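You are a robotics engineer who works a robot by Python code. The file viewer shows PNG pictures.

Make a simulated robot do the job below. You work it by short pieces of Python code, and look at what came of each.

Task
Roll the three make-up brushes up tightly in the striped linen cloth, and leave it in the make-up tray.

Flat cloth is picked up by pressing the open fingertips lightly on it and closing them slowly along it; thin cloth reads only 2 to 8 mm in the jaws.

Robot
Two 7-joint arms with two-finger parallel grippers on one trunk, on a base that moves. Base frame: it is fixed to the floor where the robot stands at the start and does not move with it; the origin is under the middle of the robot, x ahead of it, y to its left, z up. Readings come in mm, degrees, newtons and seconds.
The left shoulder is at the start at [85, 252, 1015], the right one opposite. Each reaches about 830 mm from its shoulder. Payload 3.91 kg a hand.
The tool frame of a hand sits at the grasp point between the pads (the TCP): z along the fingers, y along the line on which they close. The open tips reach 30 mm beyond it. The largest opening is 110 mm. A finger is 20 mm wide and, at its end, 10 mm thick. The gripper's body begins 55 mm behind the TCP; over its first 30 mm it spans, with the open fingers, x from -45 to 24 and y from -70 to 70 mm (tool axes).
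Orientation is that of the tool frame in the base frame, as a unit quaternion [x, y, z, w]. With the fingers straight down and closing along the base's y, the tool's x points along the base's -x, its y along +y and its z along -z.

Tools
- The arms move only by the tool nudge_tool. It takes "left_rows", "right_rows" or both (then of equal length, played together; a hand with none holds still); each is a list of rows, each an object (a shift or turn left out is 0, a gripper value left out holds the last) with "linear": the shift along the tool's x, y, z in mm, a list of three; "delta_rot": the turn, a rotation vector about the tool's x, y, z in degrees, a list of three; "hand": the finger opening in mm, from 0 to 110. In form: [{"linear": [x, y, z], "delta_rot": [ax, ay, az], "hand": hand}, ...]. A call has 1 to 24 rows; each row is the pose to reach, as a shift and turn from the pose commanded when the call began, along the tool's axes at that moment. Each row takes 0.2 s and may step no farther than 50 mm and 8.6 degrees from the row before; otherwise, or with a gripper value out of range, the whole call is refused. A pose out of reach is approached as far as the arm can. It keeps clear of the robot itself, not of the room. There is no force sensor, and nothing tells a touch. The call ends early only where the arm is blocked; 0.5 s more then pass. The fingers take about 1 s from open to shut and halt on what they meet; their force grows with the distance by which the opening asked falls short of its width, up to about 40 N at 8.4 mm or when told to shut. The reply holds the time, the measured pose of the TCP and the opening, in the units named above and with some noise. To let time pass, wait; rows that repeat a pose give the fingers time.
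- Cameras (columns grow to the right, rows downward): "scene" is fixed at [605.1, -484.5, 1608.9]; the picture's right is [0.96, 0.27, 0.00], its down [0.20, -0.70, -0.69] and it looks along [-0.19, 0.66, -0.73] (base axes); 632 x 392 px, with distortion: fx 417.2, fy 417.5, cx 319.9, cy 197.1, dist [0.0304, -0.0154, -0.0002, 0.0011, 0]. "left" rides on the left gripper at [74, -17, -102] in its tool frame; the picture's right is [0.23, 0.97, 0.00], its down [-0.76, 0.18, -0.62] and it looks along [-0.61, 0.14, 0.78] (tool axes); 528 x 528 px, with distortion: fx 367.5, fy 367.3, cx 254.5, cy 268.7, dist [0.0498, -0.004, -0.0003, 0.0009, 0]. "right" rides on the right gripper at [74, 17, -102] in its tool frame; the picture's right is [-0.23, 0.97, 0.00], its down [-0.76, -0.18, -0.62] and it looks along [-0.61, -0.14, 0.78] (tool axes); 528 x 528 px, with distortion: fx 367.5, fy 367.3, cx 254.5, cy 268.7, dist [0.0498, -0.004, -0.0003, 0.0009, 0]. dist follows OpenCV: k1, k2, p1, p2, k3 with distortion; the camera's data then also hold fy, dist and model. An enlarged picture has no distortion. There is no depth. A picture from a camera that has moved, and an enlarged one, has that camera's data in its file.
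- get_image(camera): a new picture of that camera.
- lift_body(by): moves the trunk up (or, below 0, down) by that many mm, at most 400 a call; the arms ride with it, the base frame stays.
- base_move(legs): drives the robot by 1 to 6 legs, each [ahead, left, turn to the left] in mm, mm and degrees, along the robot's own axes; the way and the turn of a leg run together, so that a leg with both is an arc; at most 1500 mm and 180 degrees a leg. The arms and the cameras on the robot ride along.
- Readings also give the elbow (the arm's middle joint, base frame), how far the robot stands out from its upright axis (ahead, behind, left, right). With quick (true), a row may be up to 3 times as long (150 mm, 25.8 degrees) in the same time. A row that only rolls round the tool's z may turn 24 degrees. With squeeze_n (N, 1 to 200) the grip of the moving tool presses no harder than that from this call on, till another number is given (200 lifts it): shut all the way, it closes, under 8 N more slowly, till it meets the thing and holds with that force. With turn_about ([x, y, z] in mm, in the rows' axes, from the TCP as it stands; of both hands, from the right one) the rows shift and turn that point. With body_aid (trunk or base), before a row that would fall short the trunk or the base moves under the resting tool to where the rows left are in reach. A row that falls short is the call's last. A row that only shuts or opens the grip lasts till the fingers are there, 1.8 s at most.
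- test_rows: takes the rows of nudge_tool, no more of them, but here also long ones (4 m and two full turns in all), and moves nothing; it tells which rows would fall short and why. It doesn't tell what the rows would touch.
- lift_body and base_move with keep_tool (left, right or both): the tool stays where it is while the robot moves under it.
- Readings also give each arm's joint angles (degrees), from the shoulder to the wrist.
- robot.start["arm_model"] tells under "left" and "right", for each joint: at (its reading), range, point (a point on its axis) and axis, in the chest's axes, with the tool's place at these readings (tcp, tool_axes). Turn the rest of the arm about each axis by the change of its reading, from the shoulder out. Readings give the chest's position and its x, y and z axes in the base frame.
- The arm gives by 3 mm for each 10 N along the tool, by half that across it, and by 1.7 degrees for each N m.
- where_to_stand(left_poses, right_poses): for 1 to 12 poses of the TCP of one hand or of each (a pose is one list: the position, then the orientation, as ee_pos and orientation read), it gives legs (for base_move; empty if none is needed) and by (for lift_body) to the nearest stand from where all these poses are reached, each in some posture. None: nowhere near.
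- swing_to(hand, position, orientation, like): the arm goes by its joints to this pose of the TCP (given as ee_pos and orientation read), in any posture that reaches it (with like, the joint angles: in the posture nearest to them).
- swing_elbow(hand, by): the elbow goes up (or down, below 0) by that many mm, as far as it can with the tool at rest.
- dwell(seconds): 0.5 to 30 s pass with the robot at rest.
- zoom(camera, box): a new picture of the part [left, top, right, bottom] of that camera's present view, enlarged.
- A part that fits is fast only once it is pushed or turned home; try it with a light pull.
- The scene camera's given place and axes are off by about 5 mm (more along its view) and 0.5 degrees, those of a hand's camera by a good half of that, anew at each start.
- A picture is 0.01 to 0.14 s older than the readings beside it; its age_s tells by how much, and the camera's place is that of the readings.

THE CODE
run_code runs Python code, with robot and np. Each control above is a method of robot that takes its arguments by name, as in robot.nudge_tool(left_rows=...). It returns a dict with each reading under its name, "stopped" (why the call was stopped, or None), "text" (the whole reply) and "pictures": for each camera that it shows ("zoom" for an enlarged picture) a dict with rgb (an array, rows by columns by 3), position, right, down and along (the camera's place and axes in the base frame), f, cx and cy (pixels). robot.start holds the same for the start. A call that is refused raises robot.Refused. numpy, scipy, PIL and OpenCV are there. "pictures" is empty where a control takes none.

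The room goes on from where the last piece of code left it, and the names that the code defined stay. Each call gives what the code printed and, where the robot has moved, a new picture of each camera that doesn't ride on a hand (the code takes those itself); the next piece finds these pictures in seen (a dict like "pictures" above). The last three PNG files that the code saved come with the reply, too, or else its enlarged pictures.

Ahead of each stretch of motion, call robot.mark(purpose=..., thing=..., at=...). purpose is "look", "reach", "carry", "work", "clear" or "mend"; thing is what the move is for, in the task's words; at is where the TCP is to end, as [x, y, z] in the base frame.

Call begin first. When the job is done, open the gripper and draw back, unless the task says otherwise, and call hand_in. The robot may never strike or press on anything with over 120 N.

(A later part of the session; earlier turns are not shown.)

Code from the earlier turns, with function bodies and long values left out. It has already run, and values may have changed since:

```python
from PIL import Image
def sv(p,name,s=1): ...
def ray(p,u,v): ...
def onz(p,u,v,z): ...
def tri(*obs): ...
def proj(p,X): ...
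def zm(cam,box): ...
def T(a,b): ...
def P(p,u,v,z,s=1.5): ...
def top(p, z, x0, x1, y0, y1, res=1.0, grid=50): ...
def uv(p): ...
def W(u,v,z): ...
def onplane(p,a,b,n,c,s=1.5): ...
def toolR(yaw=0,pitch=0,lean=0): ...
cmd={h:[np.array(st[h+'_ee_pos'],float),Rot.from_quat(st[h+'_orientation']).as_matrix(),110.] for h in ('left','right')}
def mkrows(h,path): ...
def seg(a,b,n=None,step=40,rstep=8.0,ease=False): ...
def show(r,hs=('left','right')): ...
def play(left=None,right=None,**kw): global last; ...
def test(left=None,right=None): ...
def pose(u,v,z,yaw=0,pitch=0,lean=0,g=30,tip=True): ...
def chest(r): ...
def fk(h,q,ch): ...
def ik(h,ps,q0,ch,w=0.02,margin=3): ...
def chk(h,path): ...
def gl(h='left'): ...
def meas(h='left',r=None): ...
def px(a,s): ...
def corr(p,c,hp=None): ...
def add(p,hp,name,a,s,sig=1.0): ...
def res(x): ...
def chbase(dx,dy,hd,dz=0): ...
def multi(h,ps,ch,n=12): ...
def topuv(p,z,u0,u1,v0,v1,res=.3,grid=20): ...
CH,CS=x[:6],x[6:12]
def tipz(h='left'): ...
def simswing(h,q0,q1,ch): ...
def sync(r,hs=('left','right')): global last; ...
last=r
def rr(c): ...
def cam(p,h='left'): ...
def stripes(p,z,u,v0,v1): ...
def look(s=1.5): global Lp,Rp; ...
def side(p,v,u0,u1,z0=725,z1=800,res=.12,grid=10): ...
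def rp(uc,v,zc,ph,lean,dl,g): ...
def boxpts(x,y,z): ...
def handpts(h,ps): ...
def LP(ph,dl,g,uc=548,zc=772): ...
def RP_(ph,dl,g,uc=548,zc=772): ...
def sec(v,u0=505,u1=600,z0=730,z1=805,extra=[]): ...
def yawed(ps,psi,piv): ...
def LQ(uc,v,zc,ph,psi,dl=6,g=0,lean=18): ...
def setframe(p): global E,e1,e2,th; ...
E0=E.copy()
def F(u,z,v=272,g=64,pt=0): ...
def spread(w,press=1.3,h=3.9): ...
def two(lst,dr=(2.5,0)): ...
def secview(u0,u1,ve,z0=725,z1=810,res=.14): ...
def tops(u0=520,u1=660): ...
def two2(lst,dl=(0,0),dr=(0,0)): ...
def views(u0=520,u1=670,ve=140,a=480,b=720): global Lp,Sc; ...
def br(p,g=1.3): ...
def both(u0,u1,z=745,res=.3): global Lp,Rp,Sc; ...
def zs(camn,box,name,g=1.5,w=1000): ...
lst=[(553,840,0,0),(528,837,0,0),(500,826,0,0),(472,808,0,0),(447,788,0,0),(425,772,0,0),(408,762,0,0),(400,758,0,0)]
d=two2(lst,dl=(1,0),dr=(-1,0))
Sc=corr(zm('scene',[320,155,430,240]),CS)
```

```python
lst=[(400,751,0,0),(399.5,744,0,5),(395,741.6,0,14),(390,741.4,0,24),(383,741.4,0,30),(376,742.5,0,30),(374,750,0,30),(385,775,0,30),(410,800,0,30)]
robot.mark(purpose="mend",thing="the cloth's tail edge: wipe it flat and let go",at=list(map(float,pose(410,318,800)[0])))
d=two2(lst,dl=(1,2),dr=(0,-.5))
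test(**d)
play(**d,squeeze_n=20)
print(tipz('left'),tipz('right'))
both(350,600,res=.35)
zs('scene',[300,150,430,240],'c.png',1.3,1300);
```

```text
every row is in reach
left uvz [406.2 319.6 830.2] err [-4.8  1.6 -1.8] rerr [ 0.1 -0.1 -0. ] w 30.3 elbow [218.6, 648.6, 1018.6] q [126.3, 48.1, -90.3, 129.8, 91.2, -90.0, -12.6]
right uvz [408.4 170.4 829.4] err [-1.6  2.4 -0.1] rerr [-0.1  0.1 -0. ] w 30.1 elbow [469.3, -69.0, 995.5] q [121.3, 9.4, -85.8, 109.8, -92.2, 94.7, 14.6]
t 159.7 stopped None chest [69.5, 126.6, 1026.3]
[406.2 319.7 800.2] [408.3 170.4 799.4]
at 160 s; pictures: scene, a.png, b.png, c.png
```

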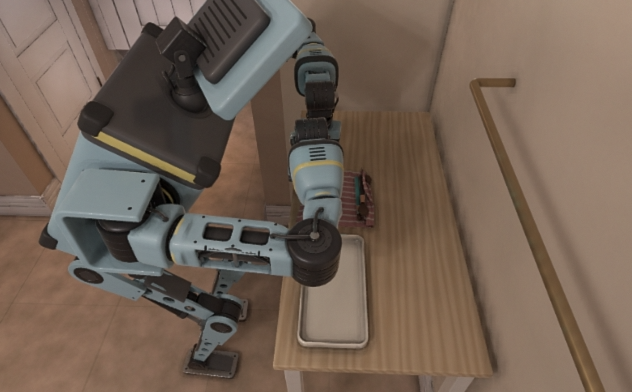

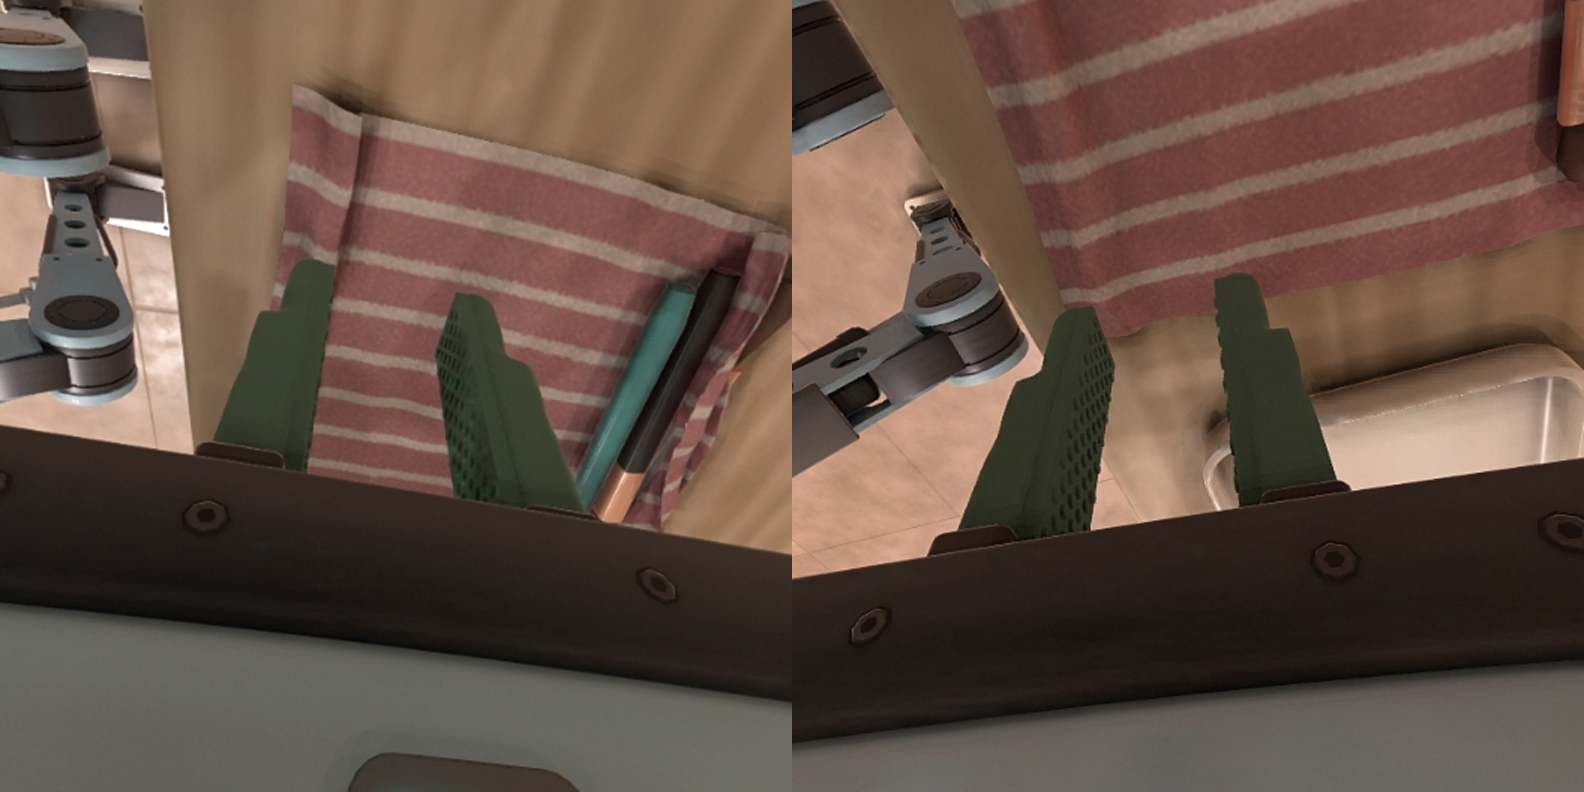

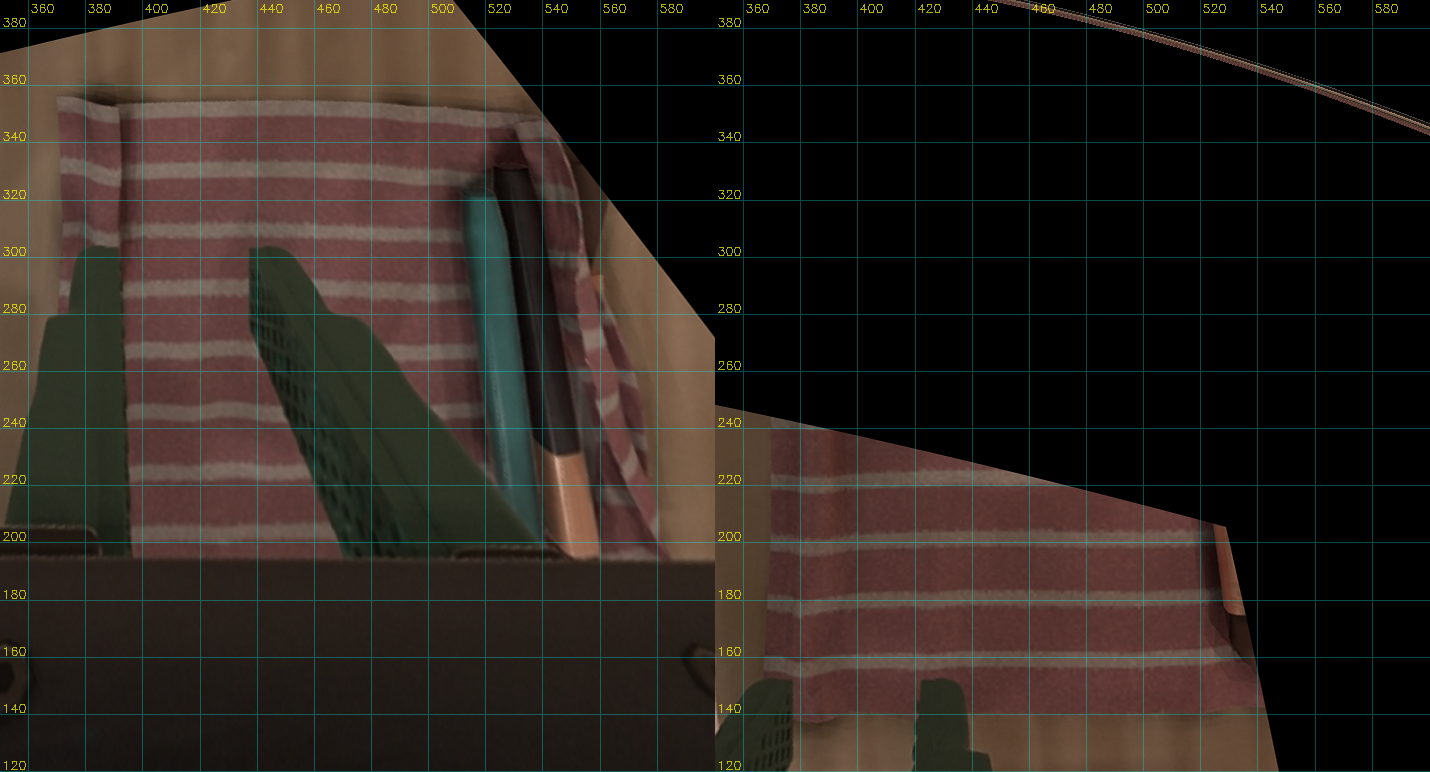

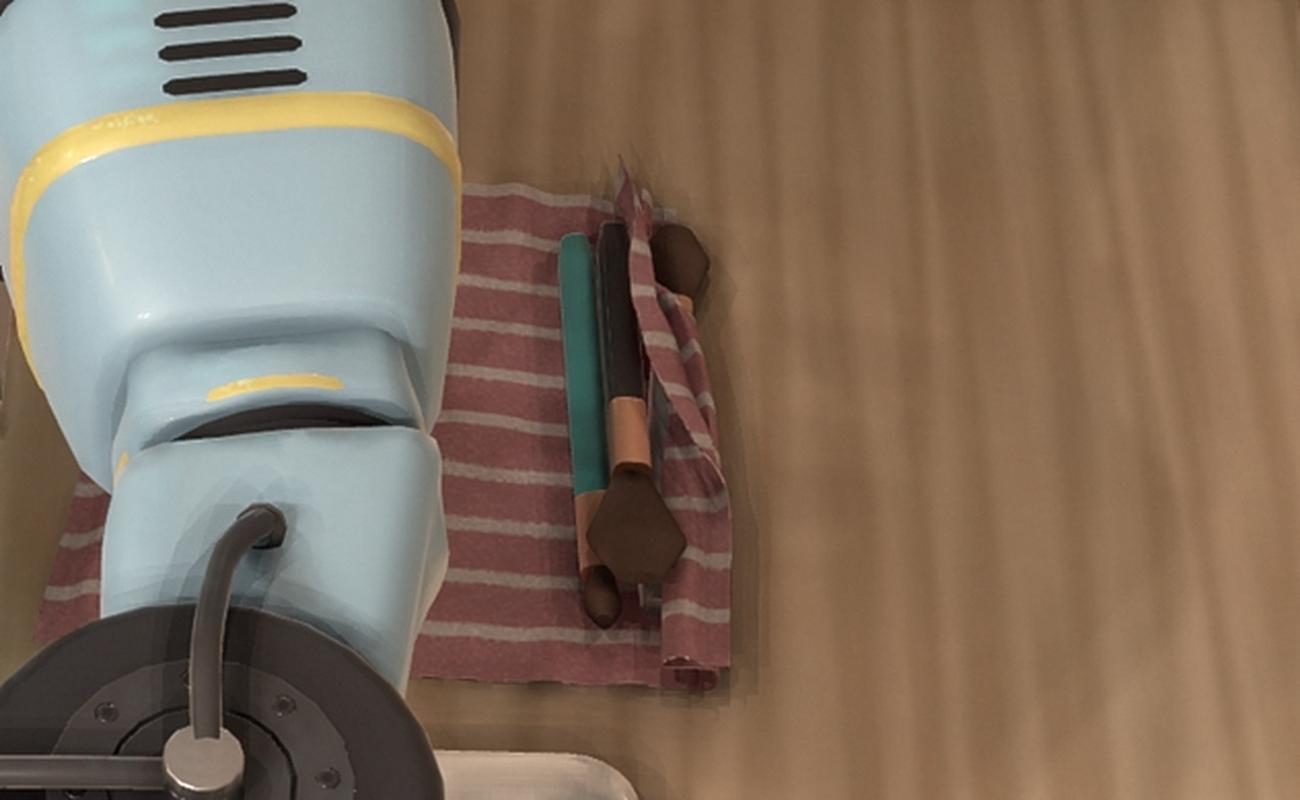

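```python
aL=list(cmd['left']); aR=list(cmd['right'])
L2_=pose(552,335,792,g=40); R2_=pose(565,172,800,g=30)
robot.mark(purpose="mend",thing="the crumpled inner flap and the white brush",at=list(map(float,L2_[0])))
play(left=seg(aL,L2_,6,ease=True),right=seg(aR,R2_,6,ease=True),squeeze_n=20)
print(tipz('left'),tipz('right'))
both(480,620,res=.3)
zs('left',[150,60,370,280],'c.png');
```

```text
left uvz [550.1 338.4 820. ] err [-1.9  3.4 -2. ] rerr [ 0.  0. -0.] w 39.4 elbow [259.0, 615.1, 1013.5] q [123.9, 38.4, -89.7, 97.5, 89.3, -90.0, -35.4]
right uvz [564.7 172.8 831. ] err [-0.3  0.8  1. ] rerr [-0.1 -0.1  0.1] w 30.1 elbow [468.2, -49.8, 1000.8] q [122.2, 6.1, -85.5, 76.8, -93.6, 93.5, -15.2]
t 161.4 stopped None chest [69.1, 125.7, 1028.8]
[550.1 338.4 790. ] [564.7 172.8 801. ]
at 161 s; pictures: scene, a.png, b.png, c.png
```

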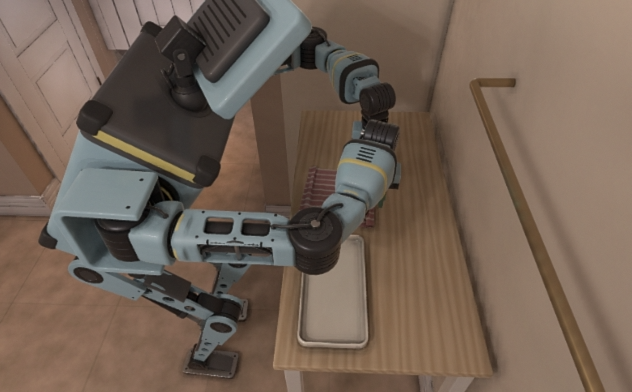

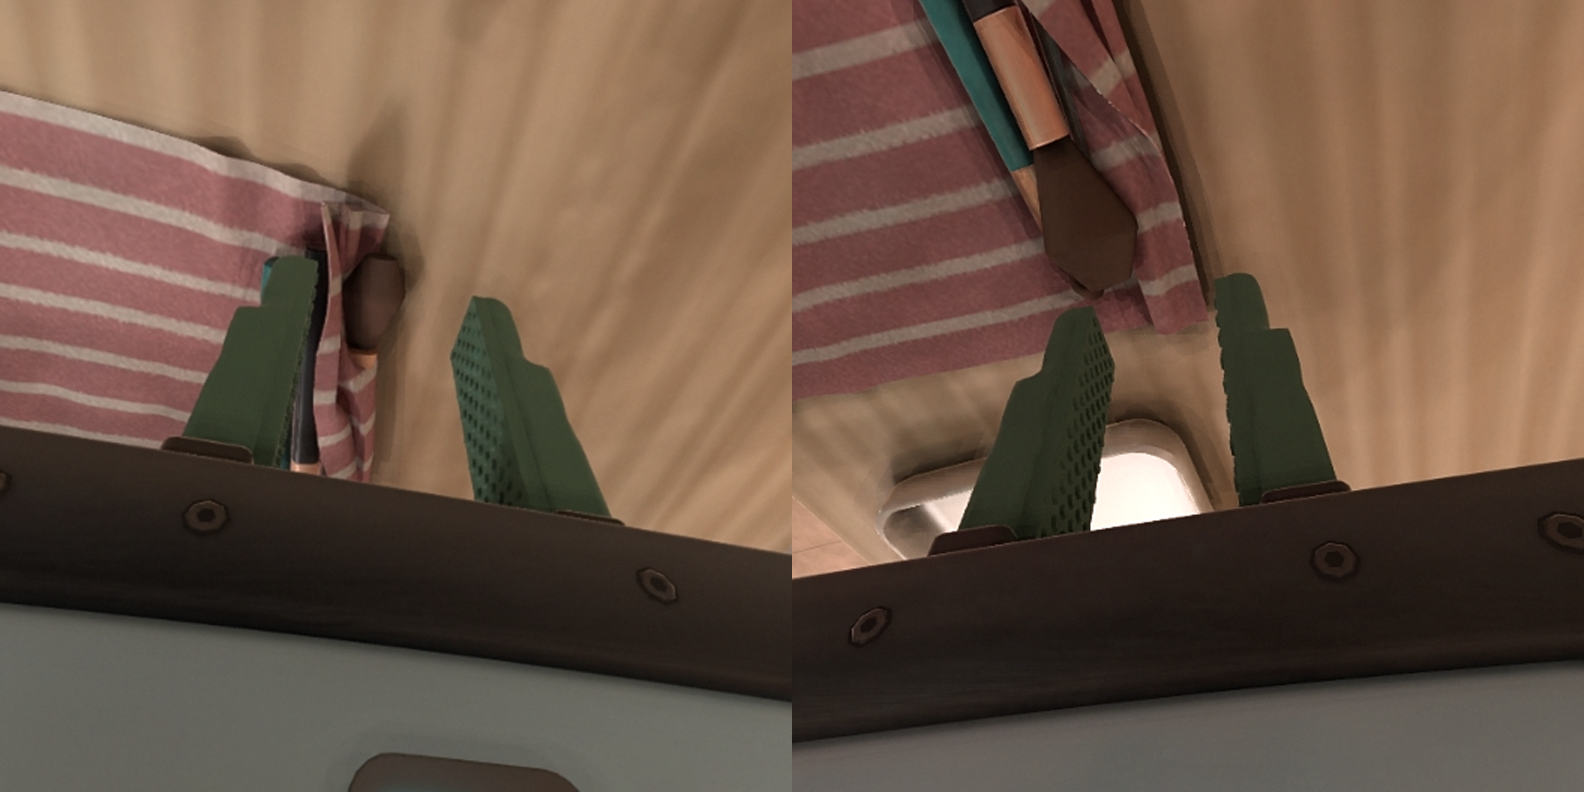

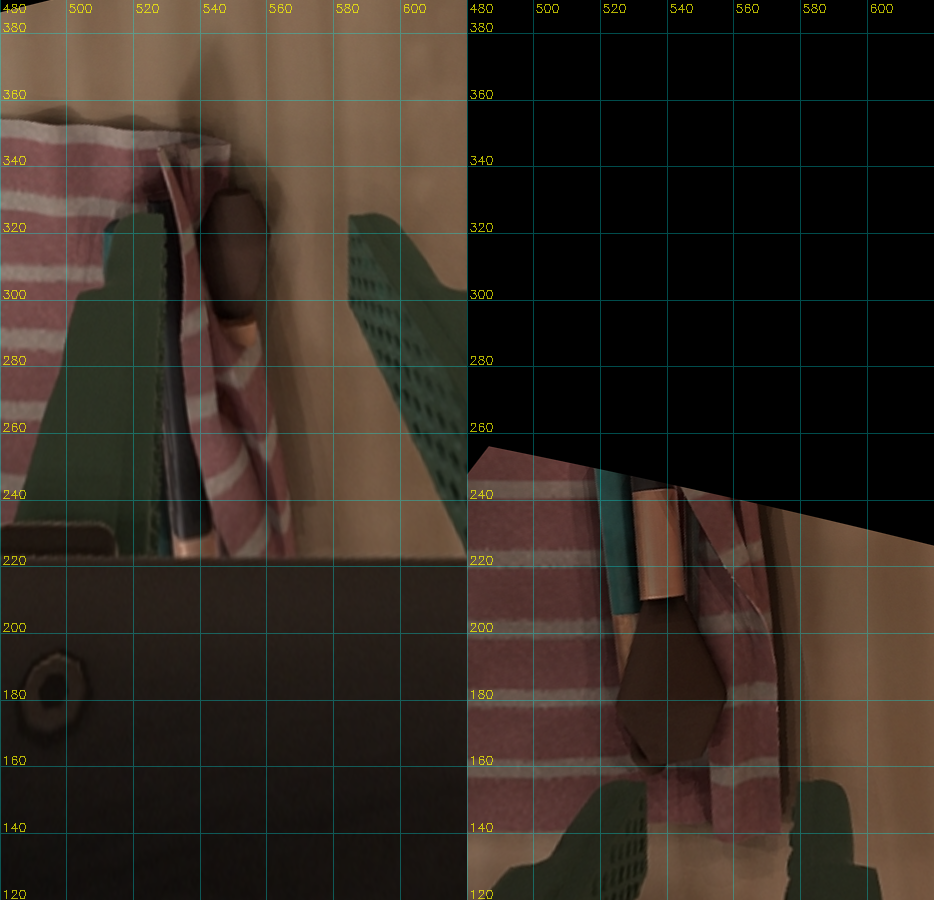

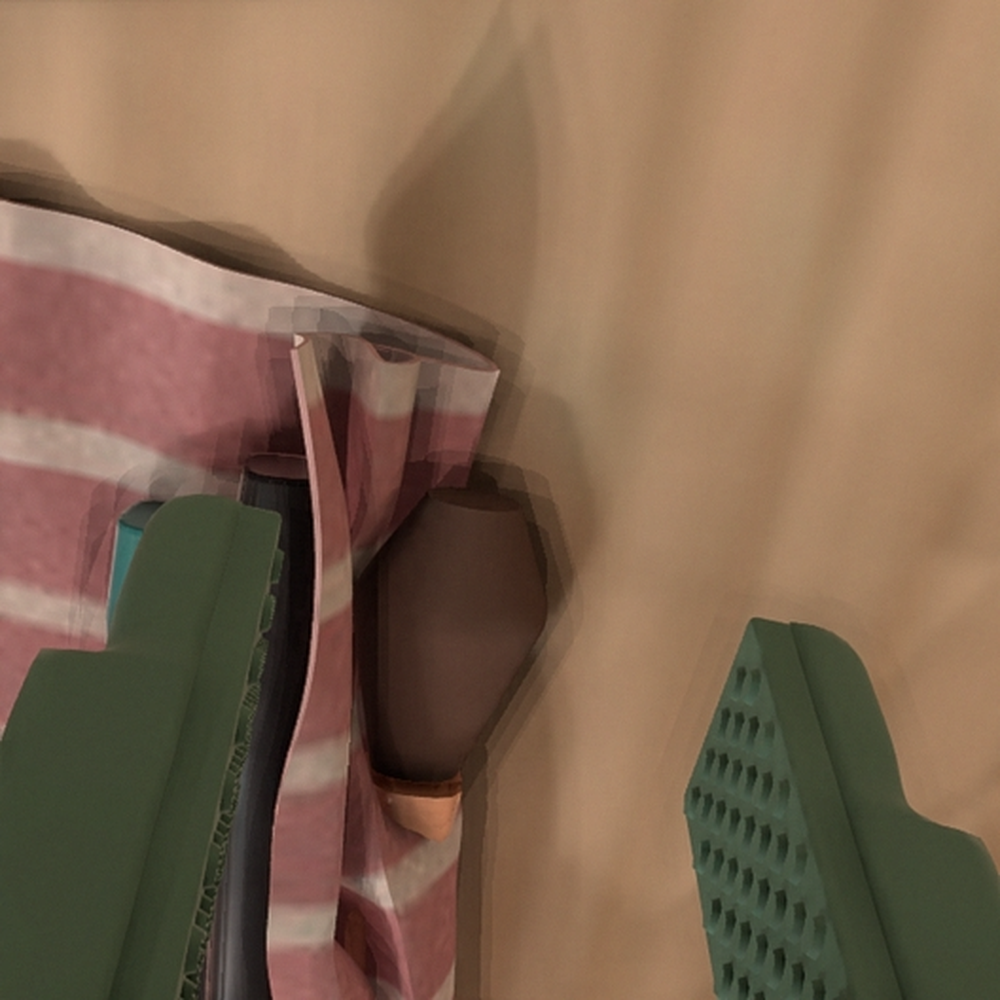

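```python
q0=np.array(last['left_joint angles'])
for ps in [pose(550,360,750),pose(548,420,750),pose(545,460,750),pose(545,460,750,0,0,-15),pose(545,460,750,0,15,0)]:
    try:
        r=ik('left',ps,q0,chest(last)); print(r)
    except Exception as e: print(e)
```

```text
(array([120.2,  41. , -91.7,  97.1,  85.9, -85.8, -38. ]), np.float64(0.001010420323943056))
(array([120.2,  48.2, -91.6,  96.9,  86.3, -85.3, -45.5]), np.float64(0.002264932497466278))
(array([120.2,  52.7, -91.6,  96. ,  86.6, -85. , -50.9]), np.float64(0.00326943125917862))
(array([123.6,  46.4, -97.7,  97.9,  77.9, -92.7, -42.2]), np.float64(0.0017767311965021873))
(array([119.8,  43.9, -91.6,  79.9,  95.2, -97.2, -58.1]), np.float64(0.006744295466863845))
at 161 s; pictures: none, as the robot has not moved
```

```python
def elb(h,ps):
    q,e=ik(h,ps,np.array(last[h+'_joint angles']),chest(last)); pts=fk(h,q,chest(last))[2]
    return np.round(E0.T@pts[3]),np.round(q),round(e,2)
print(np.round(E0.T@np.array(last['left_elbow'])))
for ps in [cmd['left'],pose(550,360,750),pose(548,420,750),pose(545,460,750),pose(545,460,750,0,0,-15),pose(545,460,750,0,15,0),pose(545,460,750,0,15,-15)]:
    print(elb('left',ps))
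Lz=cam(zm('left',[170,110,330,270]))
Image.fromarray(np.hstack([topuv(Lz,750,510,580,270,360,.1,10),topuv(Lz,760,510,580,270,360,.1,10)])).save('a.png')
```

```text
[ 394.  539. 1014.]
(array([ 398.,  536., 1013.]), array([124.,  38., -90.,  97.,  89., -90., -35.]), np.float64(0.0))
(array([387., 551., 995.]), array([120.,  41., -92.,  97.,  86., -86., -38.]), np.float64(0.0))
(array([361., 584., 997.]), array([120.,  48., -92.,  97.,  86., -85., -46.]), np.float64(0.0))
(array([343., 602., 998.]), array([120.,  53., -92.,  96.,  87., -85., -51.]), np.float64(0.0))
(array([ 369.,  576., 1008.]), array([124.,  46., -98.,  98.,  78., -93., -42.]), np.float64(0.0))
(array([377., 565., 994.]), array([120.,  44., -92.,  80.,  95., -97., -58.]), np.float64(0.01))
(array([ 395.,  540., 1005.]), array([ 123.,   39.,  -98.,   82.,   87., -102.,  -53.]), np.float64(0.01))
at 161 s; pictures: a.png
```

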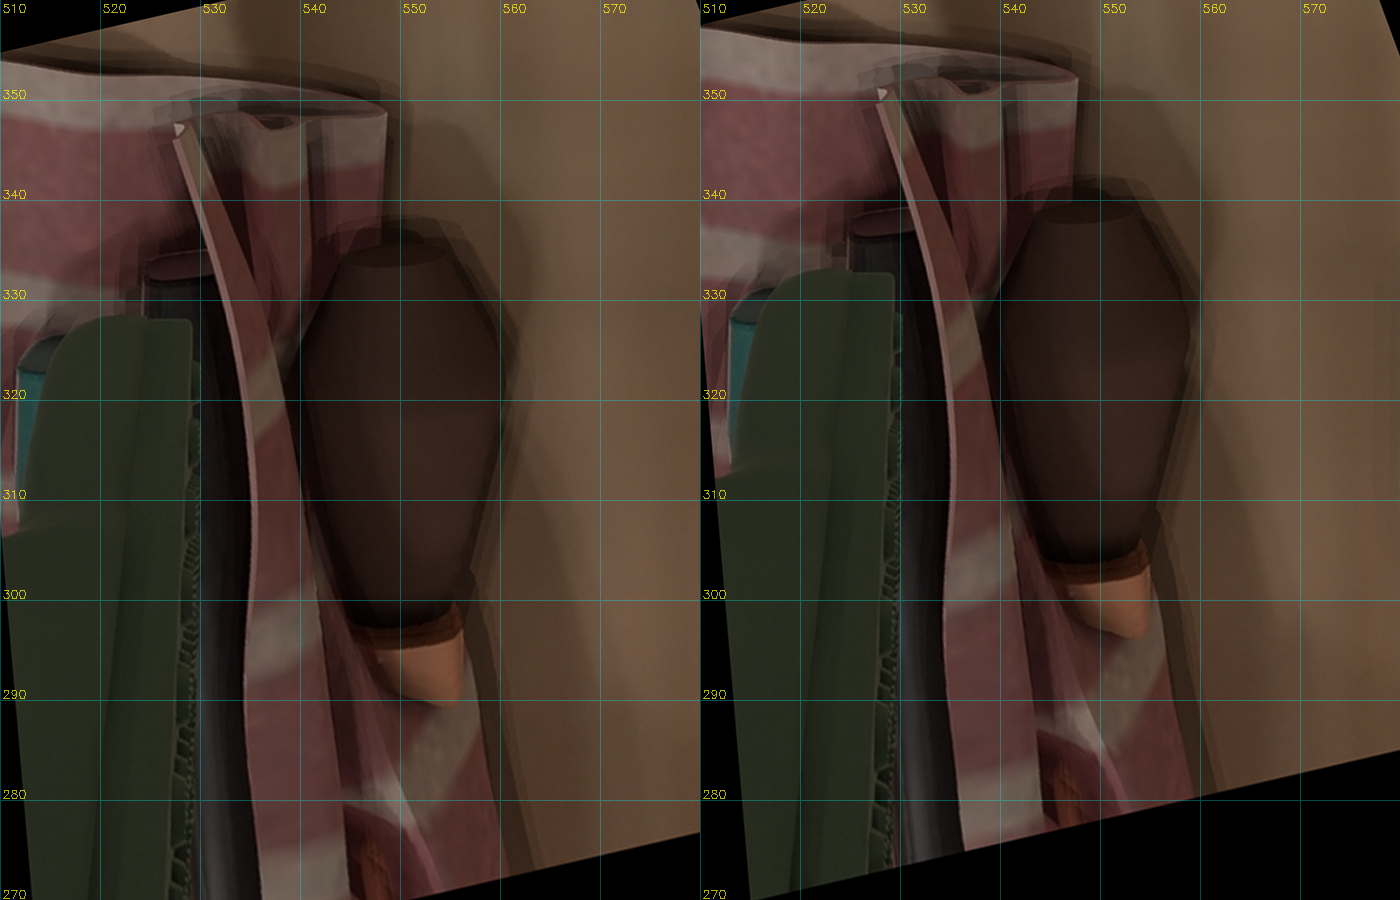

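```python
aL=list(cmd['left']); aR=list(cmd['right'])
La=pose(555.5,318,778,g=4); Lb=pose(555.5,318,762,g=2)
Ra=pose(541,144.5,772,g=4); Rb=pose(541,144.5,746,g=2)
robot.mark(purpose="mend",thing="the white brush: slide it out of the flap",at=list(map(float,pose(555,318,755)[0])))
play(left=seg(aL,La,3)+seg(La,Lb,2),right=seg(aR,Ra,3)+seg(Ra,Rb,2),squeeze_n=20)
print(tipz('left'),tipz('right'))
both(480,620,res=.3)
Image.fromarray(secview(490,620,140,z1=810,res=.13)).save('c.png')
```

```text
left uvz [554.6 320.3 789.2] err [-0.9  2.3 -2.8] rerr [ 0.1  0.2 -0.1] w 4.4 elbow [275.2, 603.9, 1000.9] q [122.1, 35.4, -92.2, 95.6, 87.4, -86.6, -34.1]
right uvz [541.8 144.5 775.2] err [ 0.8 -0.  -0.8] rerr [ 0.  0. -0.] w 0.1 elbow [471.3, -83.4, 972.5] q [117.2, 12.1, -88.4, 86.8, -97.4, 89.6, -10.9]
t 162.8 stopped None chest [69.1, 126.2, 1025.8]
[554.5 320.3 759.2] [541.8 144.5 745.2]
at 163 s; pictures: scene, a.png, b.png, c.png
```

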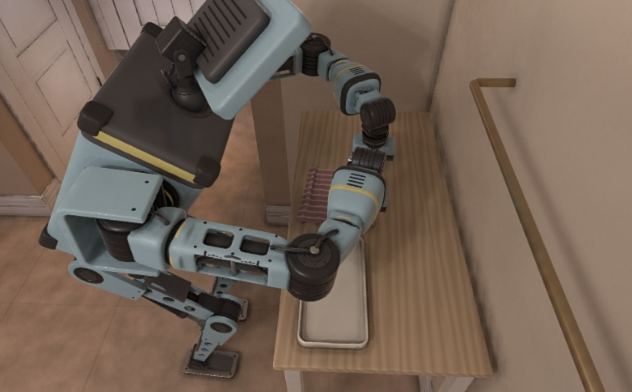

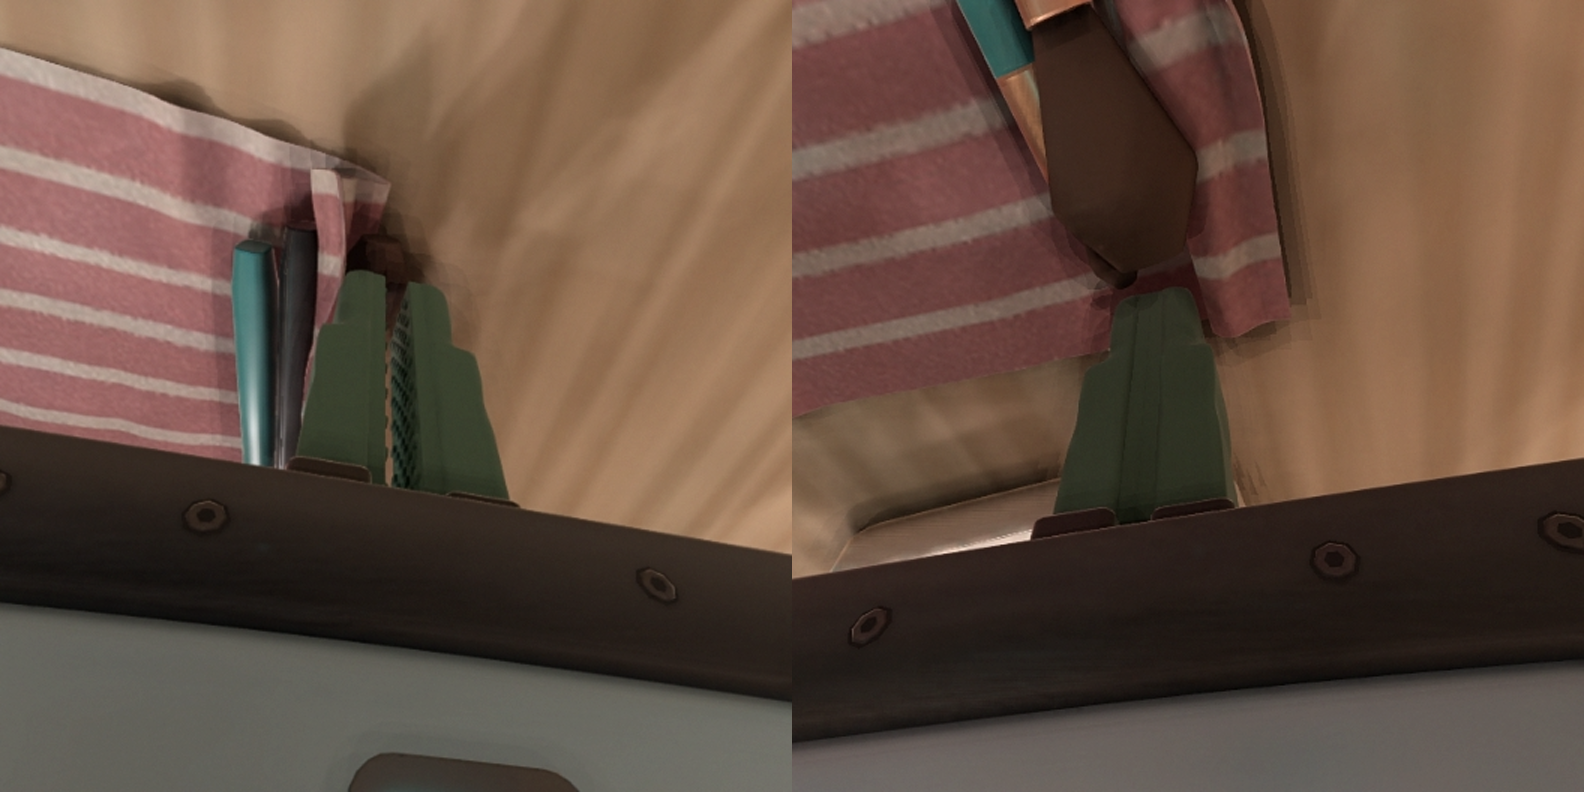

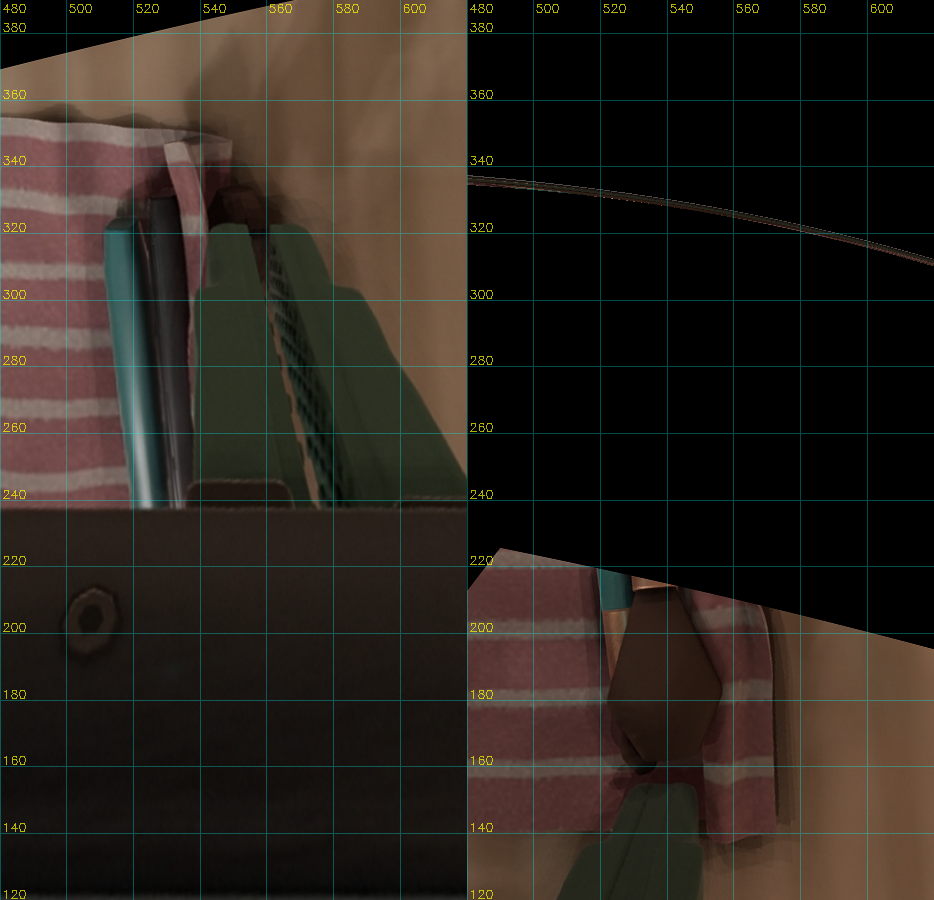

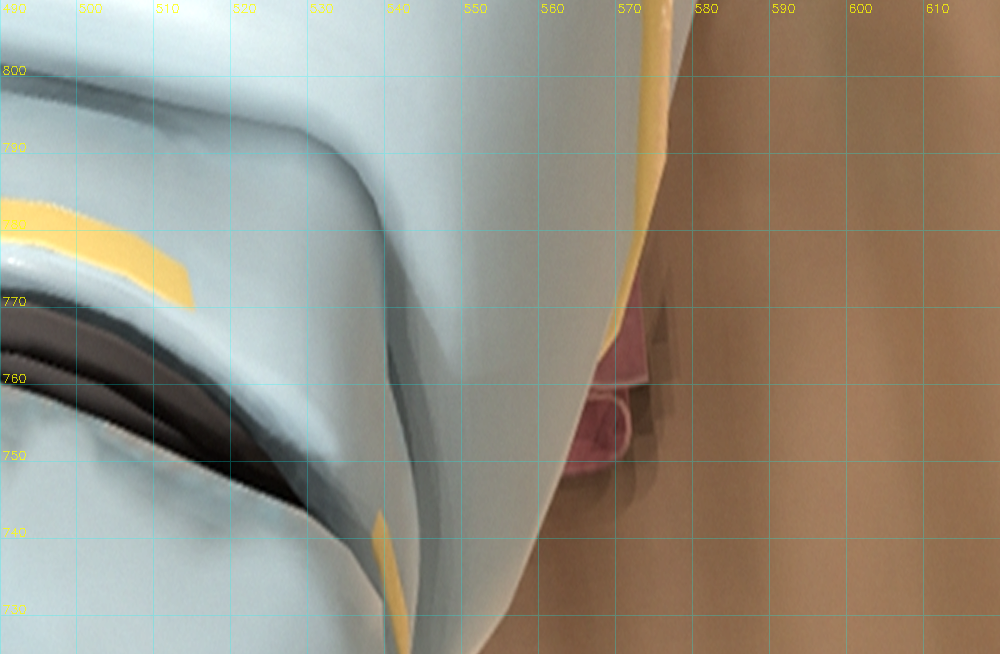

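```python
Rpin=pose(541,144.5,740,g=0)
pl=[pose(554.5,318,757.5,g=2),pose(554.5,318,756.3,g=2),pose(554.5,321,756,g=2),pose(554.5,327,755.5,g=2),pose(554.5,335,754.7,g=2),pose(554.5,343,754,g=2),pose(554.5,349,753.5,g=2)]
play(left=pl,right=[pose(541,144.5,742,g=0)]+[Rpin]*6,squeeze_n=20)
print(tipz('left'),tipz('right'))
both(480,620,res=.3)
zs('left',[150,60,370,280],'c.png');
```

```text
left uvz [554.5 349.5 783.5] err [-0.   0.5  0. ] rerr [0.1 0.2 0.1] w 0.0 elbow [257.1, 617.9, 994.4] q [121.1, 39.4, -91.8, 96.1, 86.7, -86.3, -37.6]
right uvz [541.2 144.8 771.7] err [0.2 0.3 1.7] rerr [0.  0.  0.1] w 0.1 elbow [469.5, -84.3, 967.7] q [116.8, 12.1, -88.6, 86.7, -97.8, 89.2, -11.0]
t 164.7 stopped None chest [69.0, 126.3, 1025.8]
[554.3 349.6 753.5] [541.2 144.8 741.7]
at 165 s; pictures: scene, a.png, b.png, c.png
```

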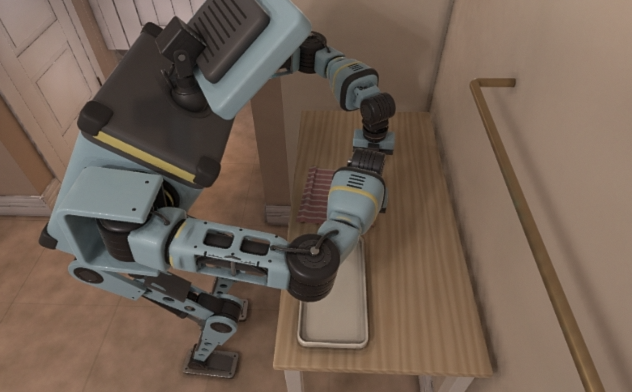

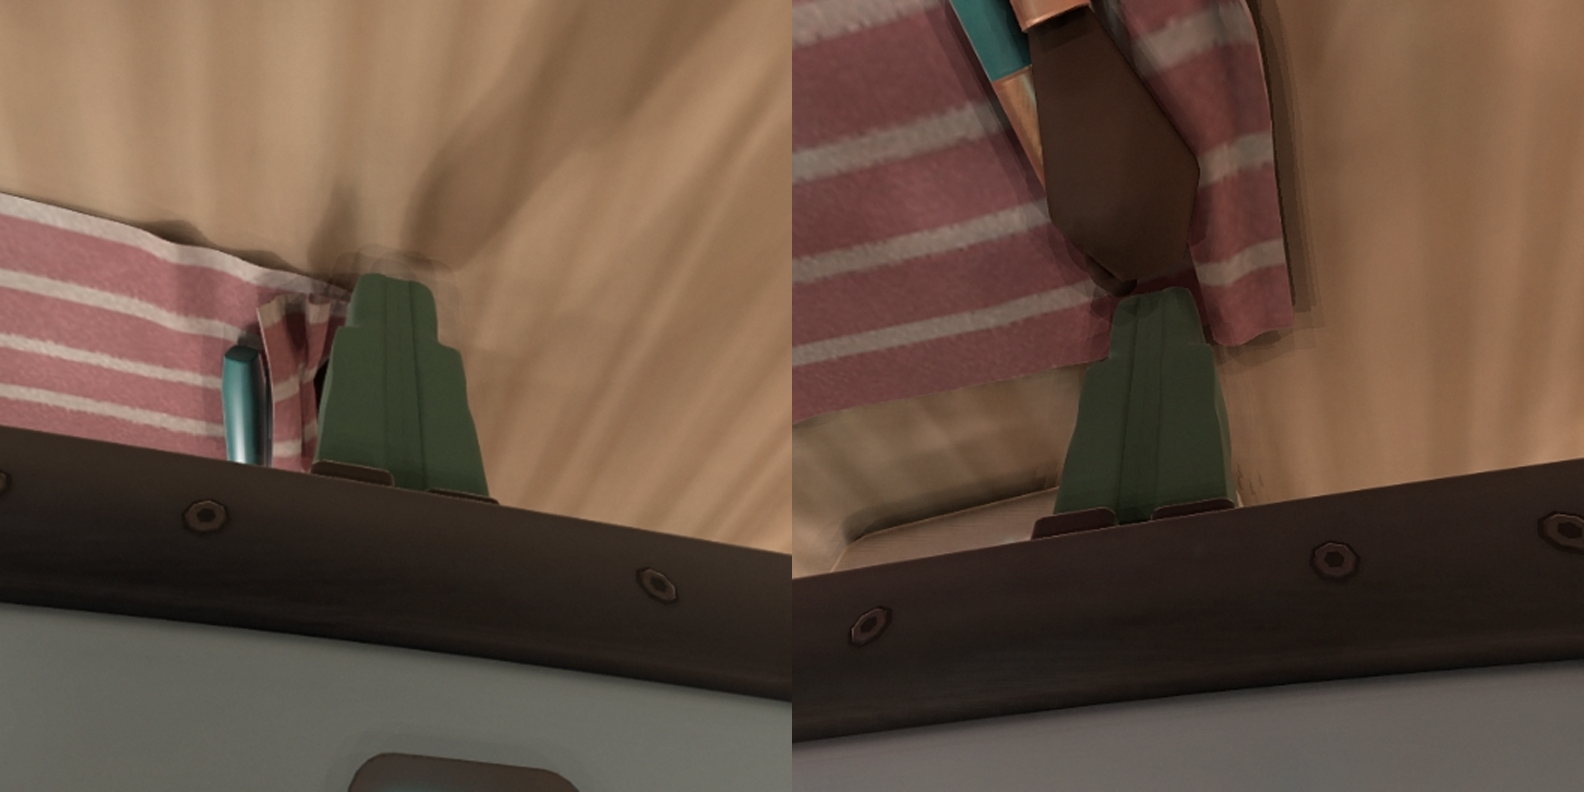

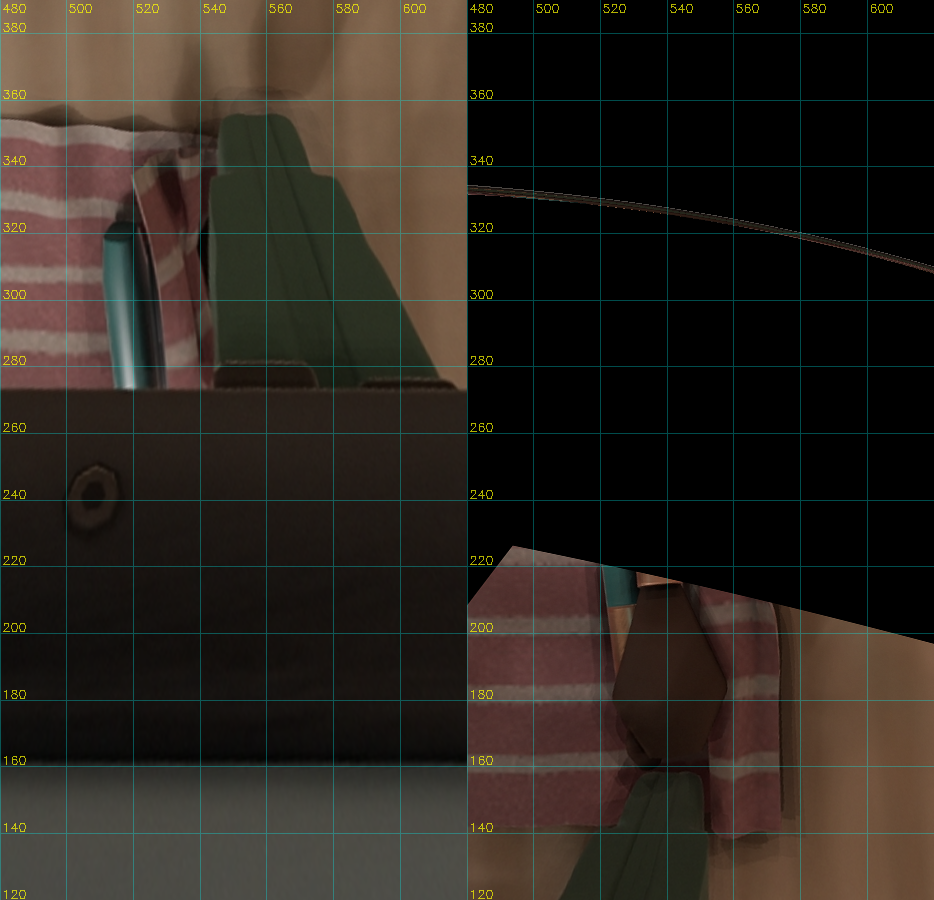

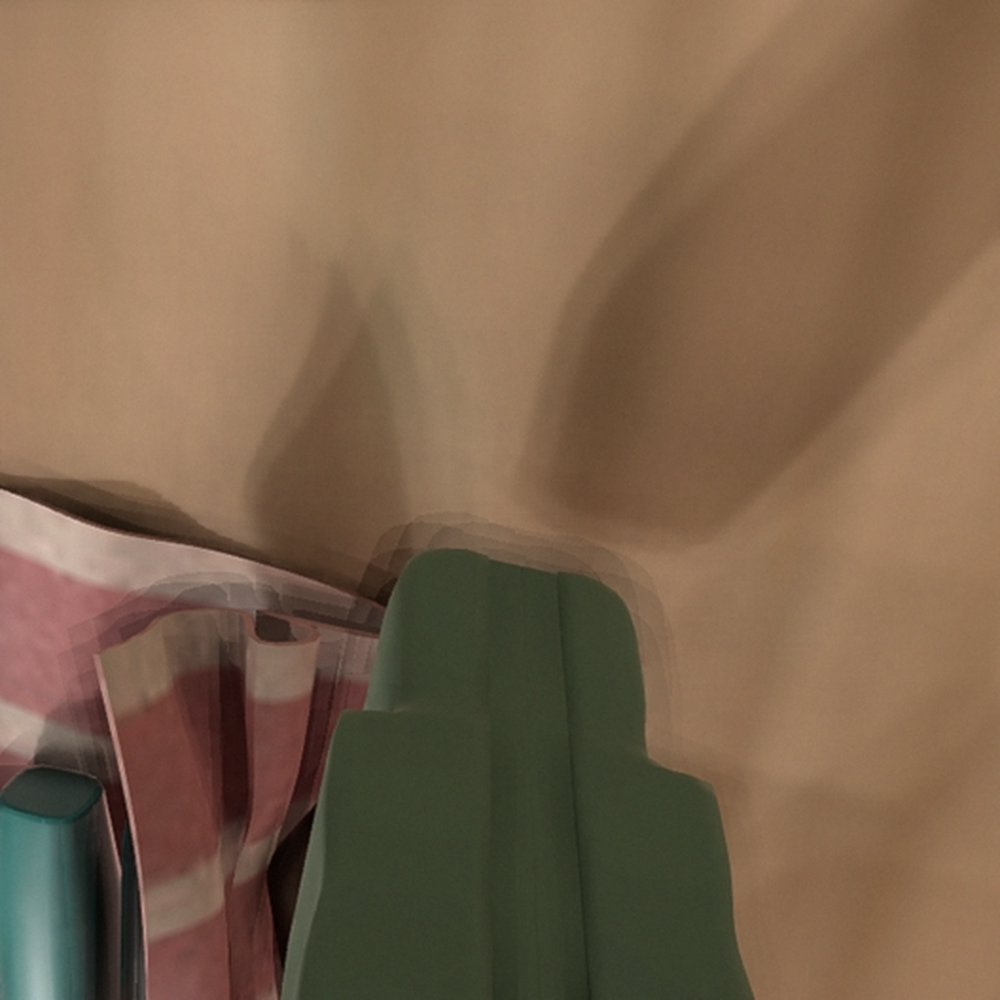

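```python
pl=[pose(554.5,349,760,g=10),pose(555,342,765,g=22),pose(556,332,766,g=30),pose(556,326,764,g=30)]
robot.mark(purpose="mend",thing="the white brush: grip its head",at=list(map(float,pose(556,326,745)[0])))
play(left=pl,squeeze_n=20)
print(tipz('left'))
Lz=cam(zm('left',[150,70,350,270])); Image.fromarray(br(Lz,1.5)).resize((1000,1000),Image.LANCZOS).save('c.png')
Image.fromarray(np.hstack([topuv(Lz,748,510,580,270,360,.1,10)])).save('a.png')
```

```text
left uvz [554.7 328.5 792.9] err [-1.3  2.5 -1.1] rerr [0.1 0.2 0.1] w 30.5 elbow [269.4, 607.3, 1002.9] q [121.5, 36.4, -91.7, 95.6, 87.2, -86.9, -35.1]
t 166.0 stopped None chest [68.2, 125.6, 1031.0]
[554.6 328.5 762.9]
at 166 s; pictures: scene, c.png, a.png
```

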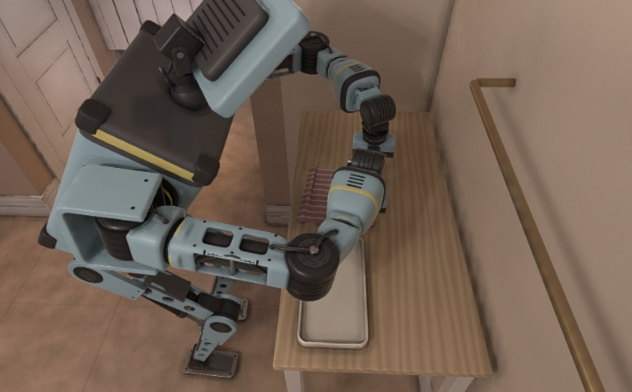

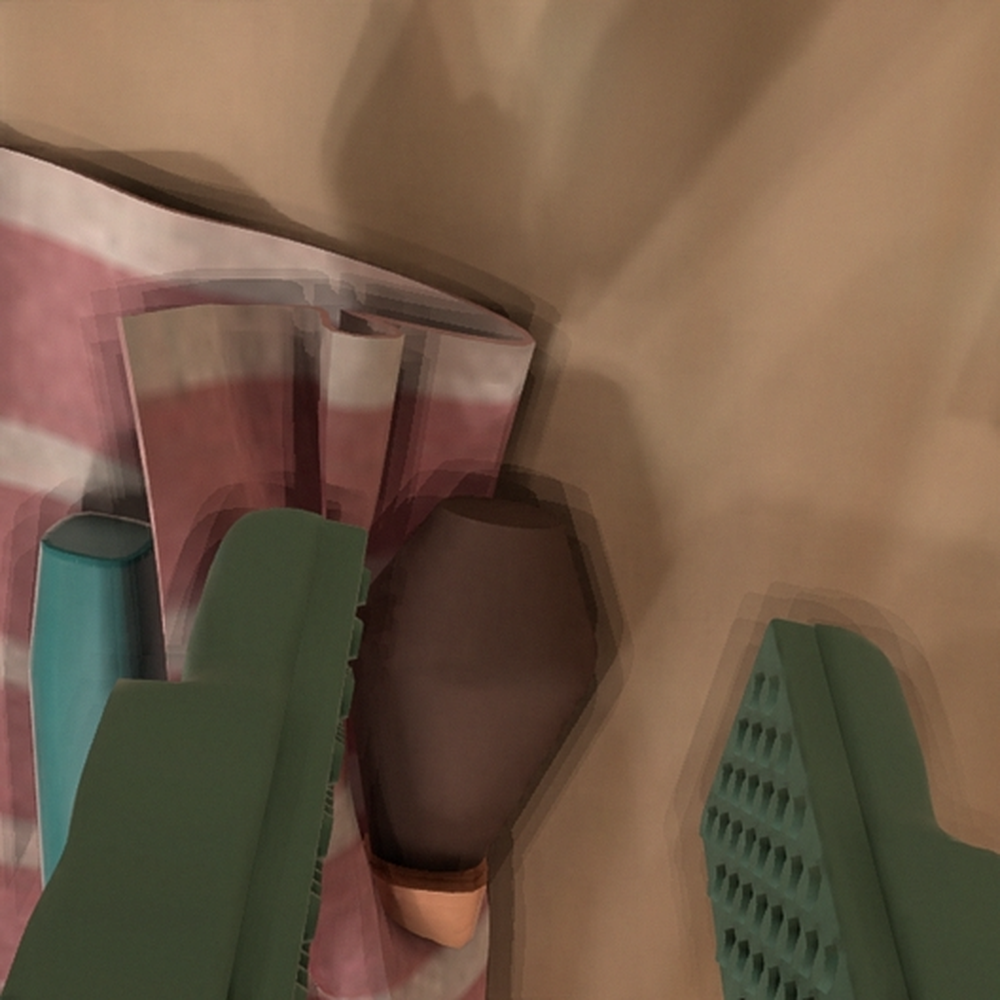

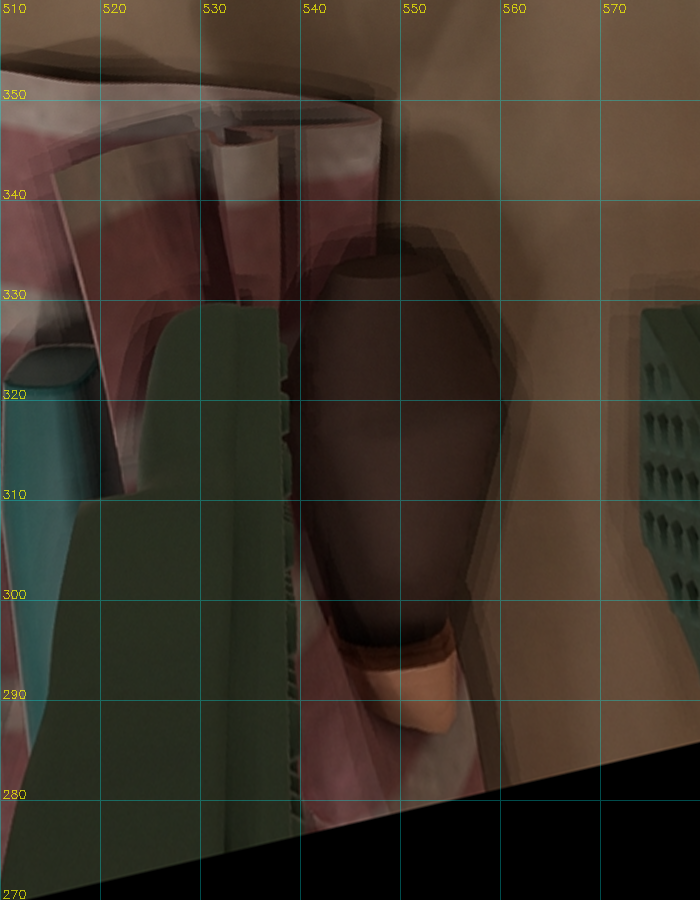

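```python
robot.mark(purpose="mend",thing="the white brush: slide it out of the flap",at=list(map(float,pose(570,345,749)[0])))
play(left=[pose(565,319,762,g=30),pose(570.5,315,757,g=30),pose(570.5,315,752,g=30),pose(570.5,315,750,g=30)],squeeze_n=20)
print(tipz('left'),tipz('right'))
Lz=cam(zm('left',[110,70,310,270])); Image.fromarray(br(Lz,1.5)).resize((1000,1000),Image.LANCZOS).save('c.png')
Image.fromarray(np.hstack([topuv(Lz,748,510,580,270,360,.1,10)])).save('a.png')
```

```text
left uvz [569.5 317.3 780.8] err [-1.   2.3  0.8] rerr [0.1 0.2 0.1] w 30.5 elbow [282.4, 589.4, 994.6] q [120.2, 33.0, -91.8, 90.7, 86.3, -86.1, -36.5]
t 167.0 stopped None chest [68.1, 125.6, 1031.0]
[569.3 317.4 750.8] [541.1 144.8 741.6]
at 167 s; pictures: scene, c.png, a.png
```

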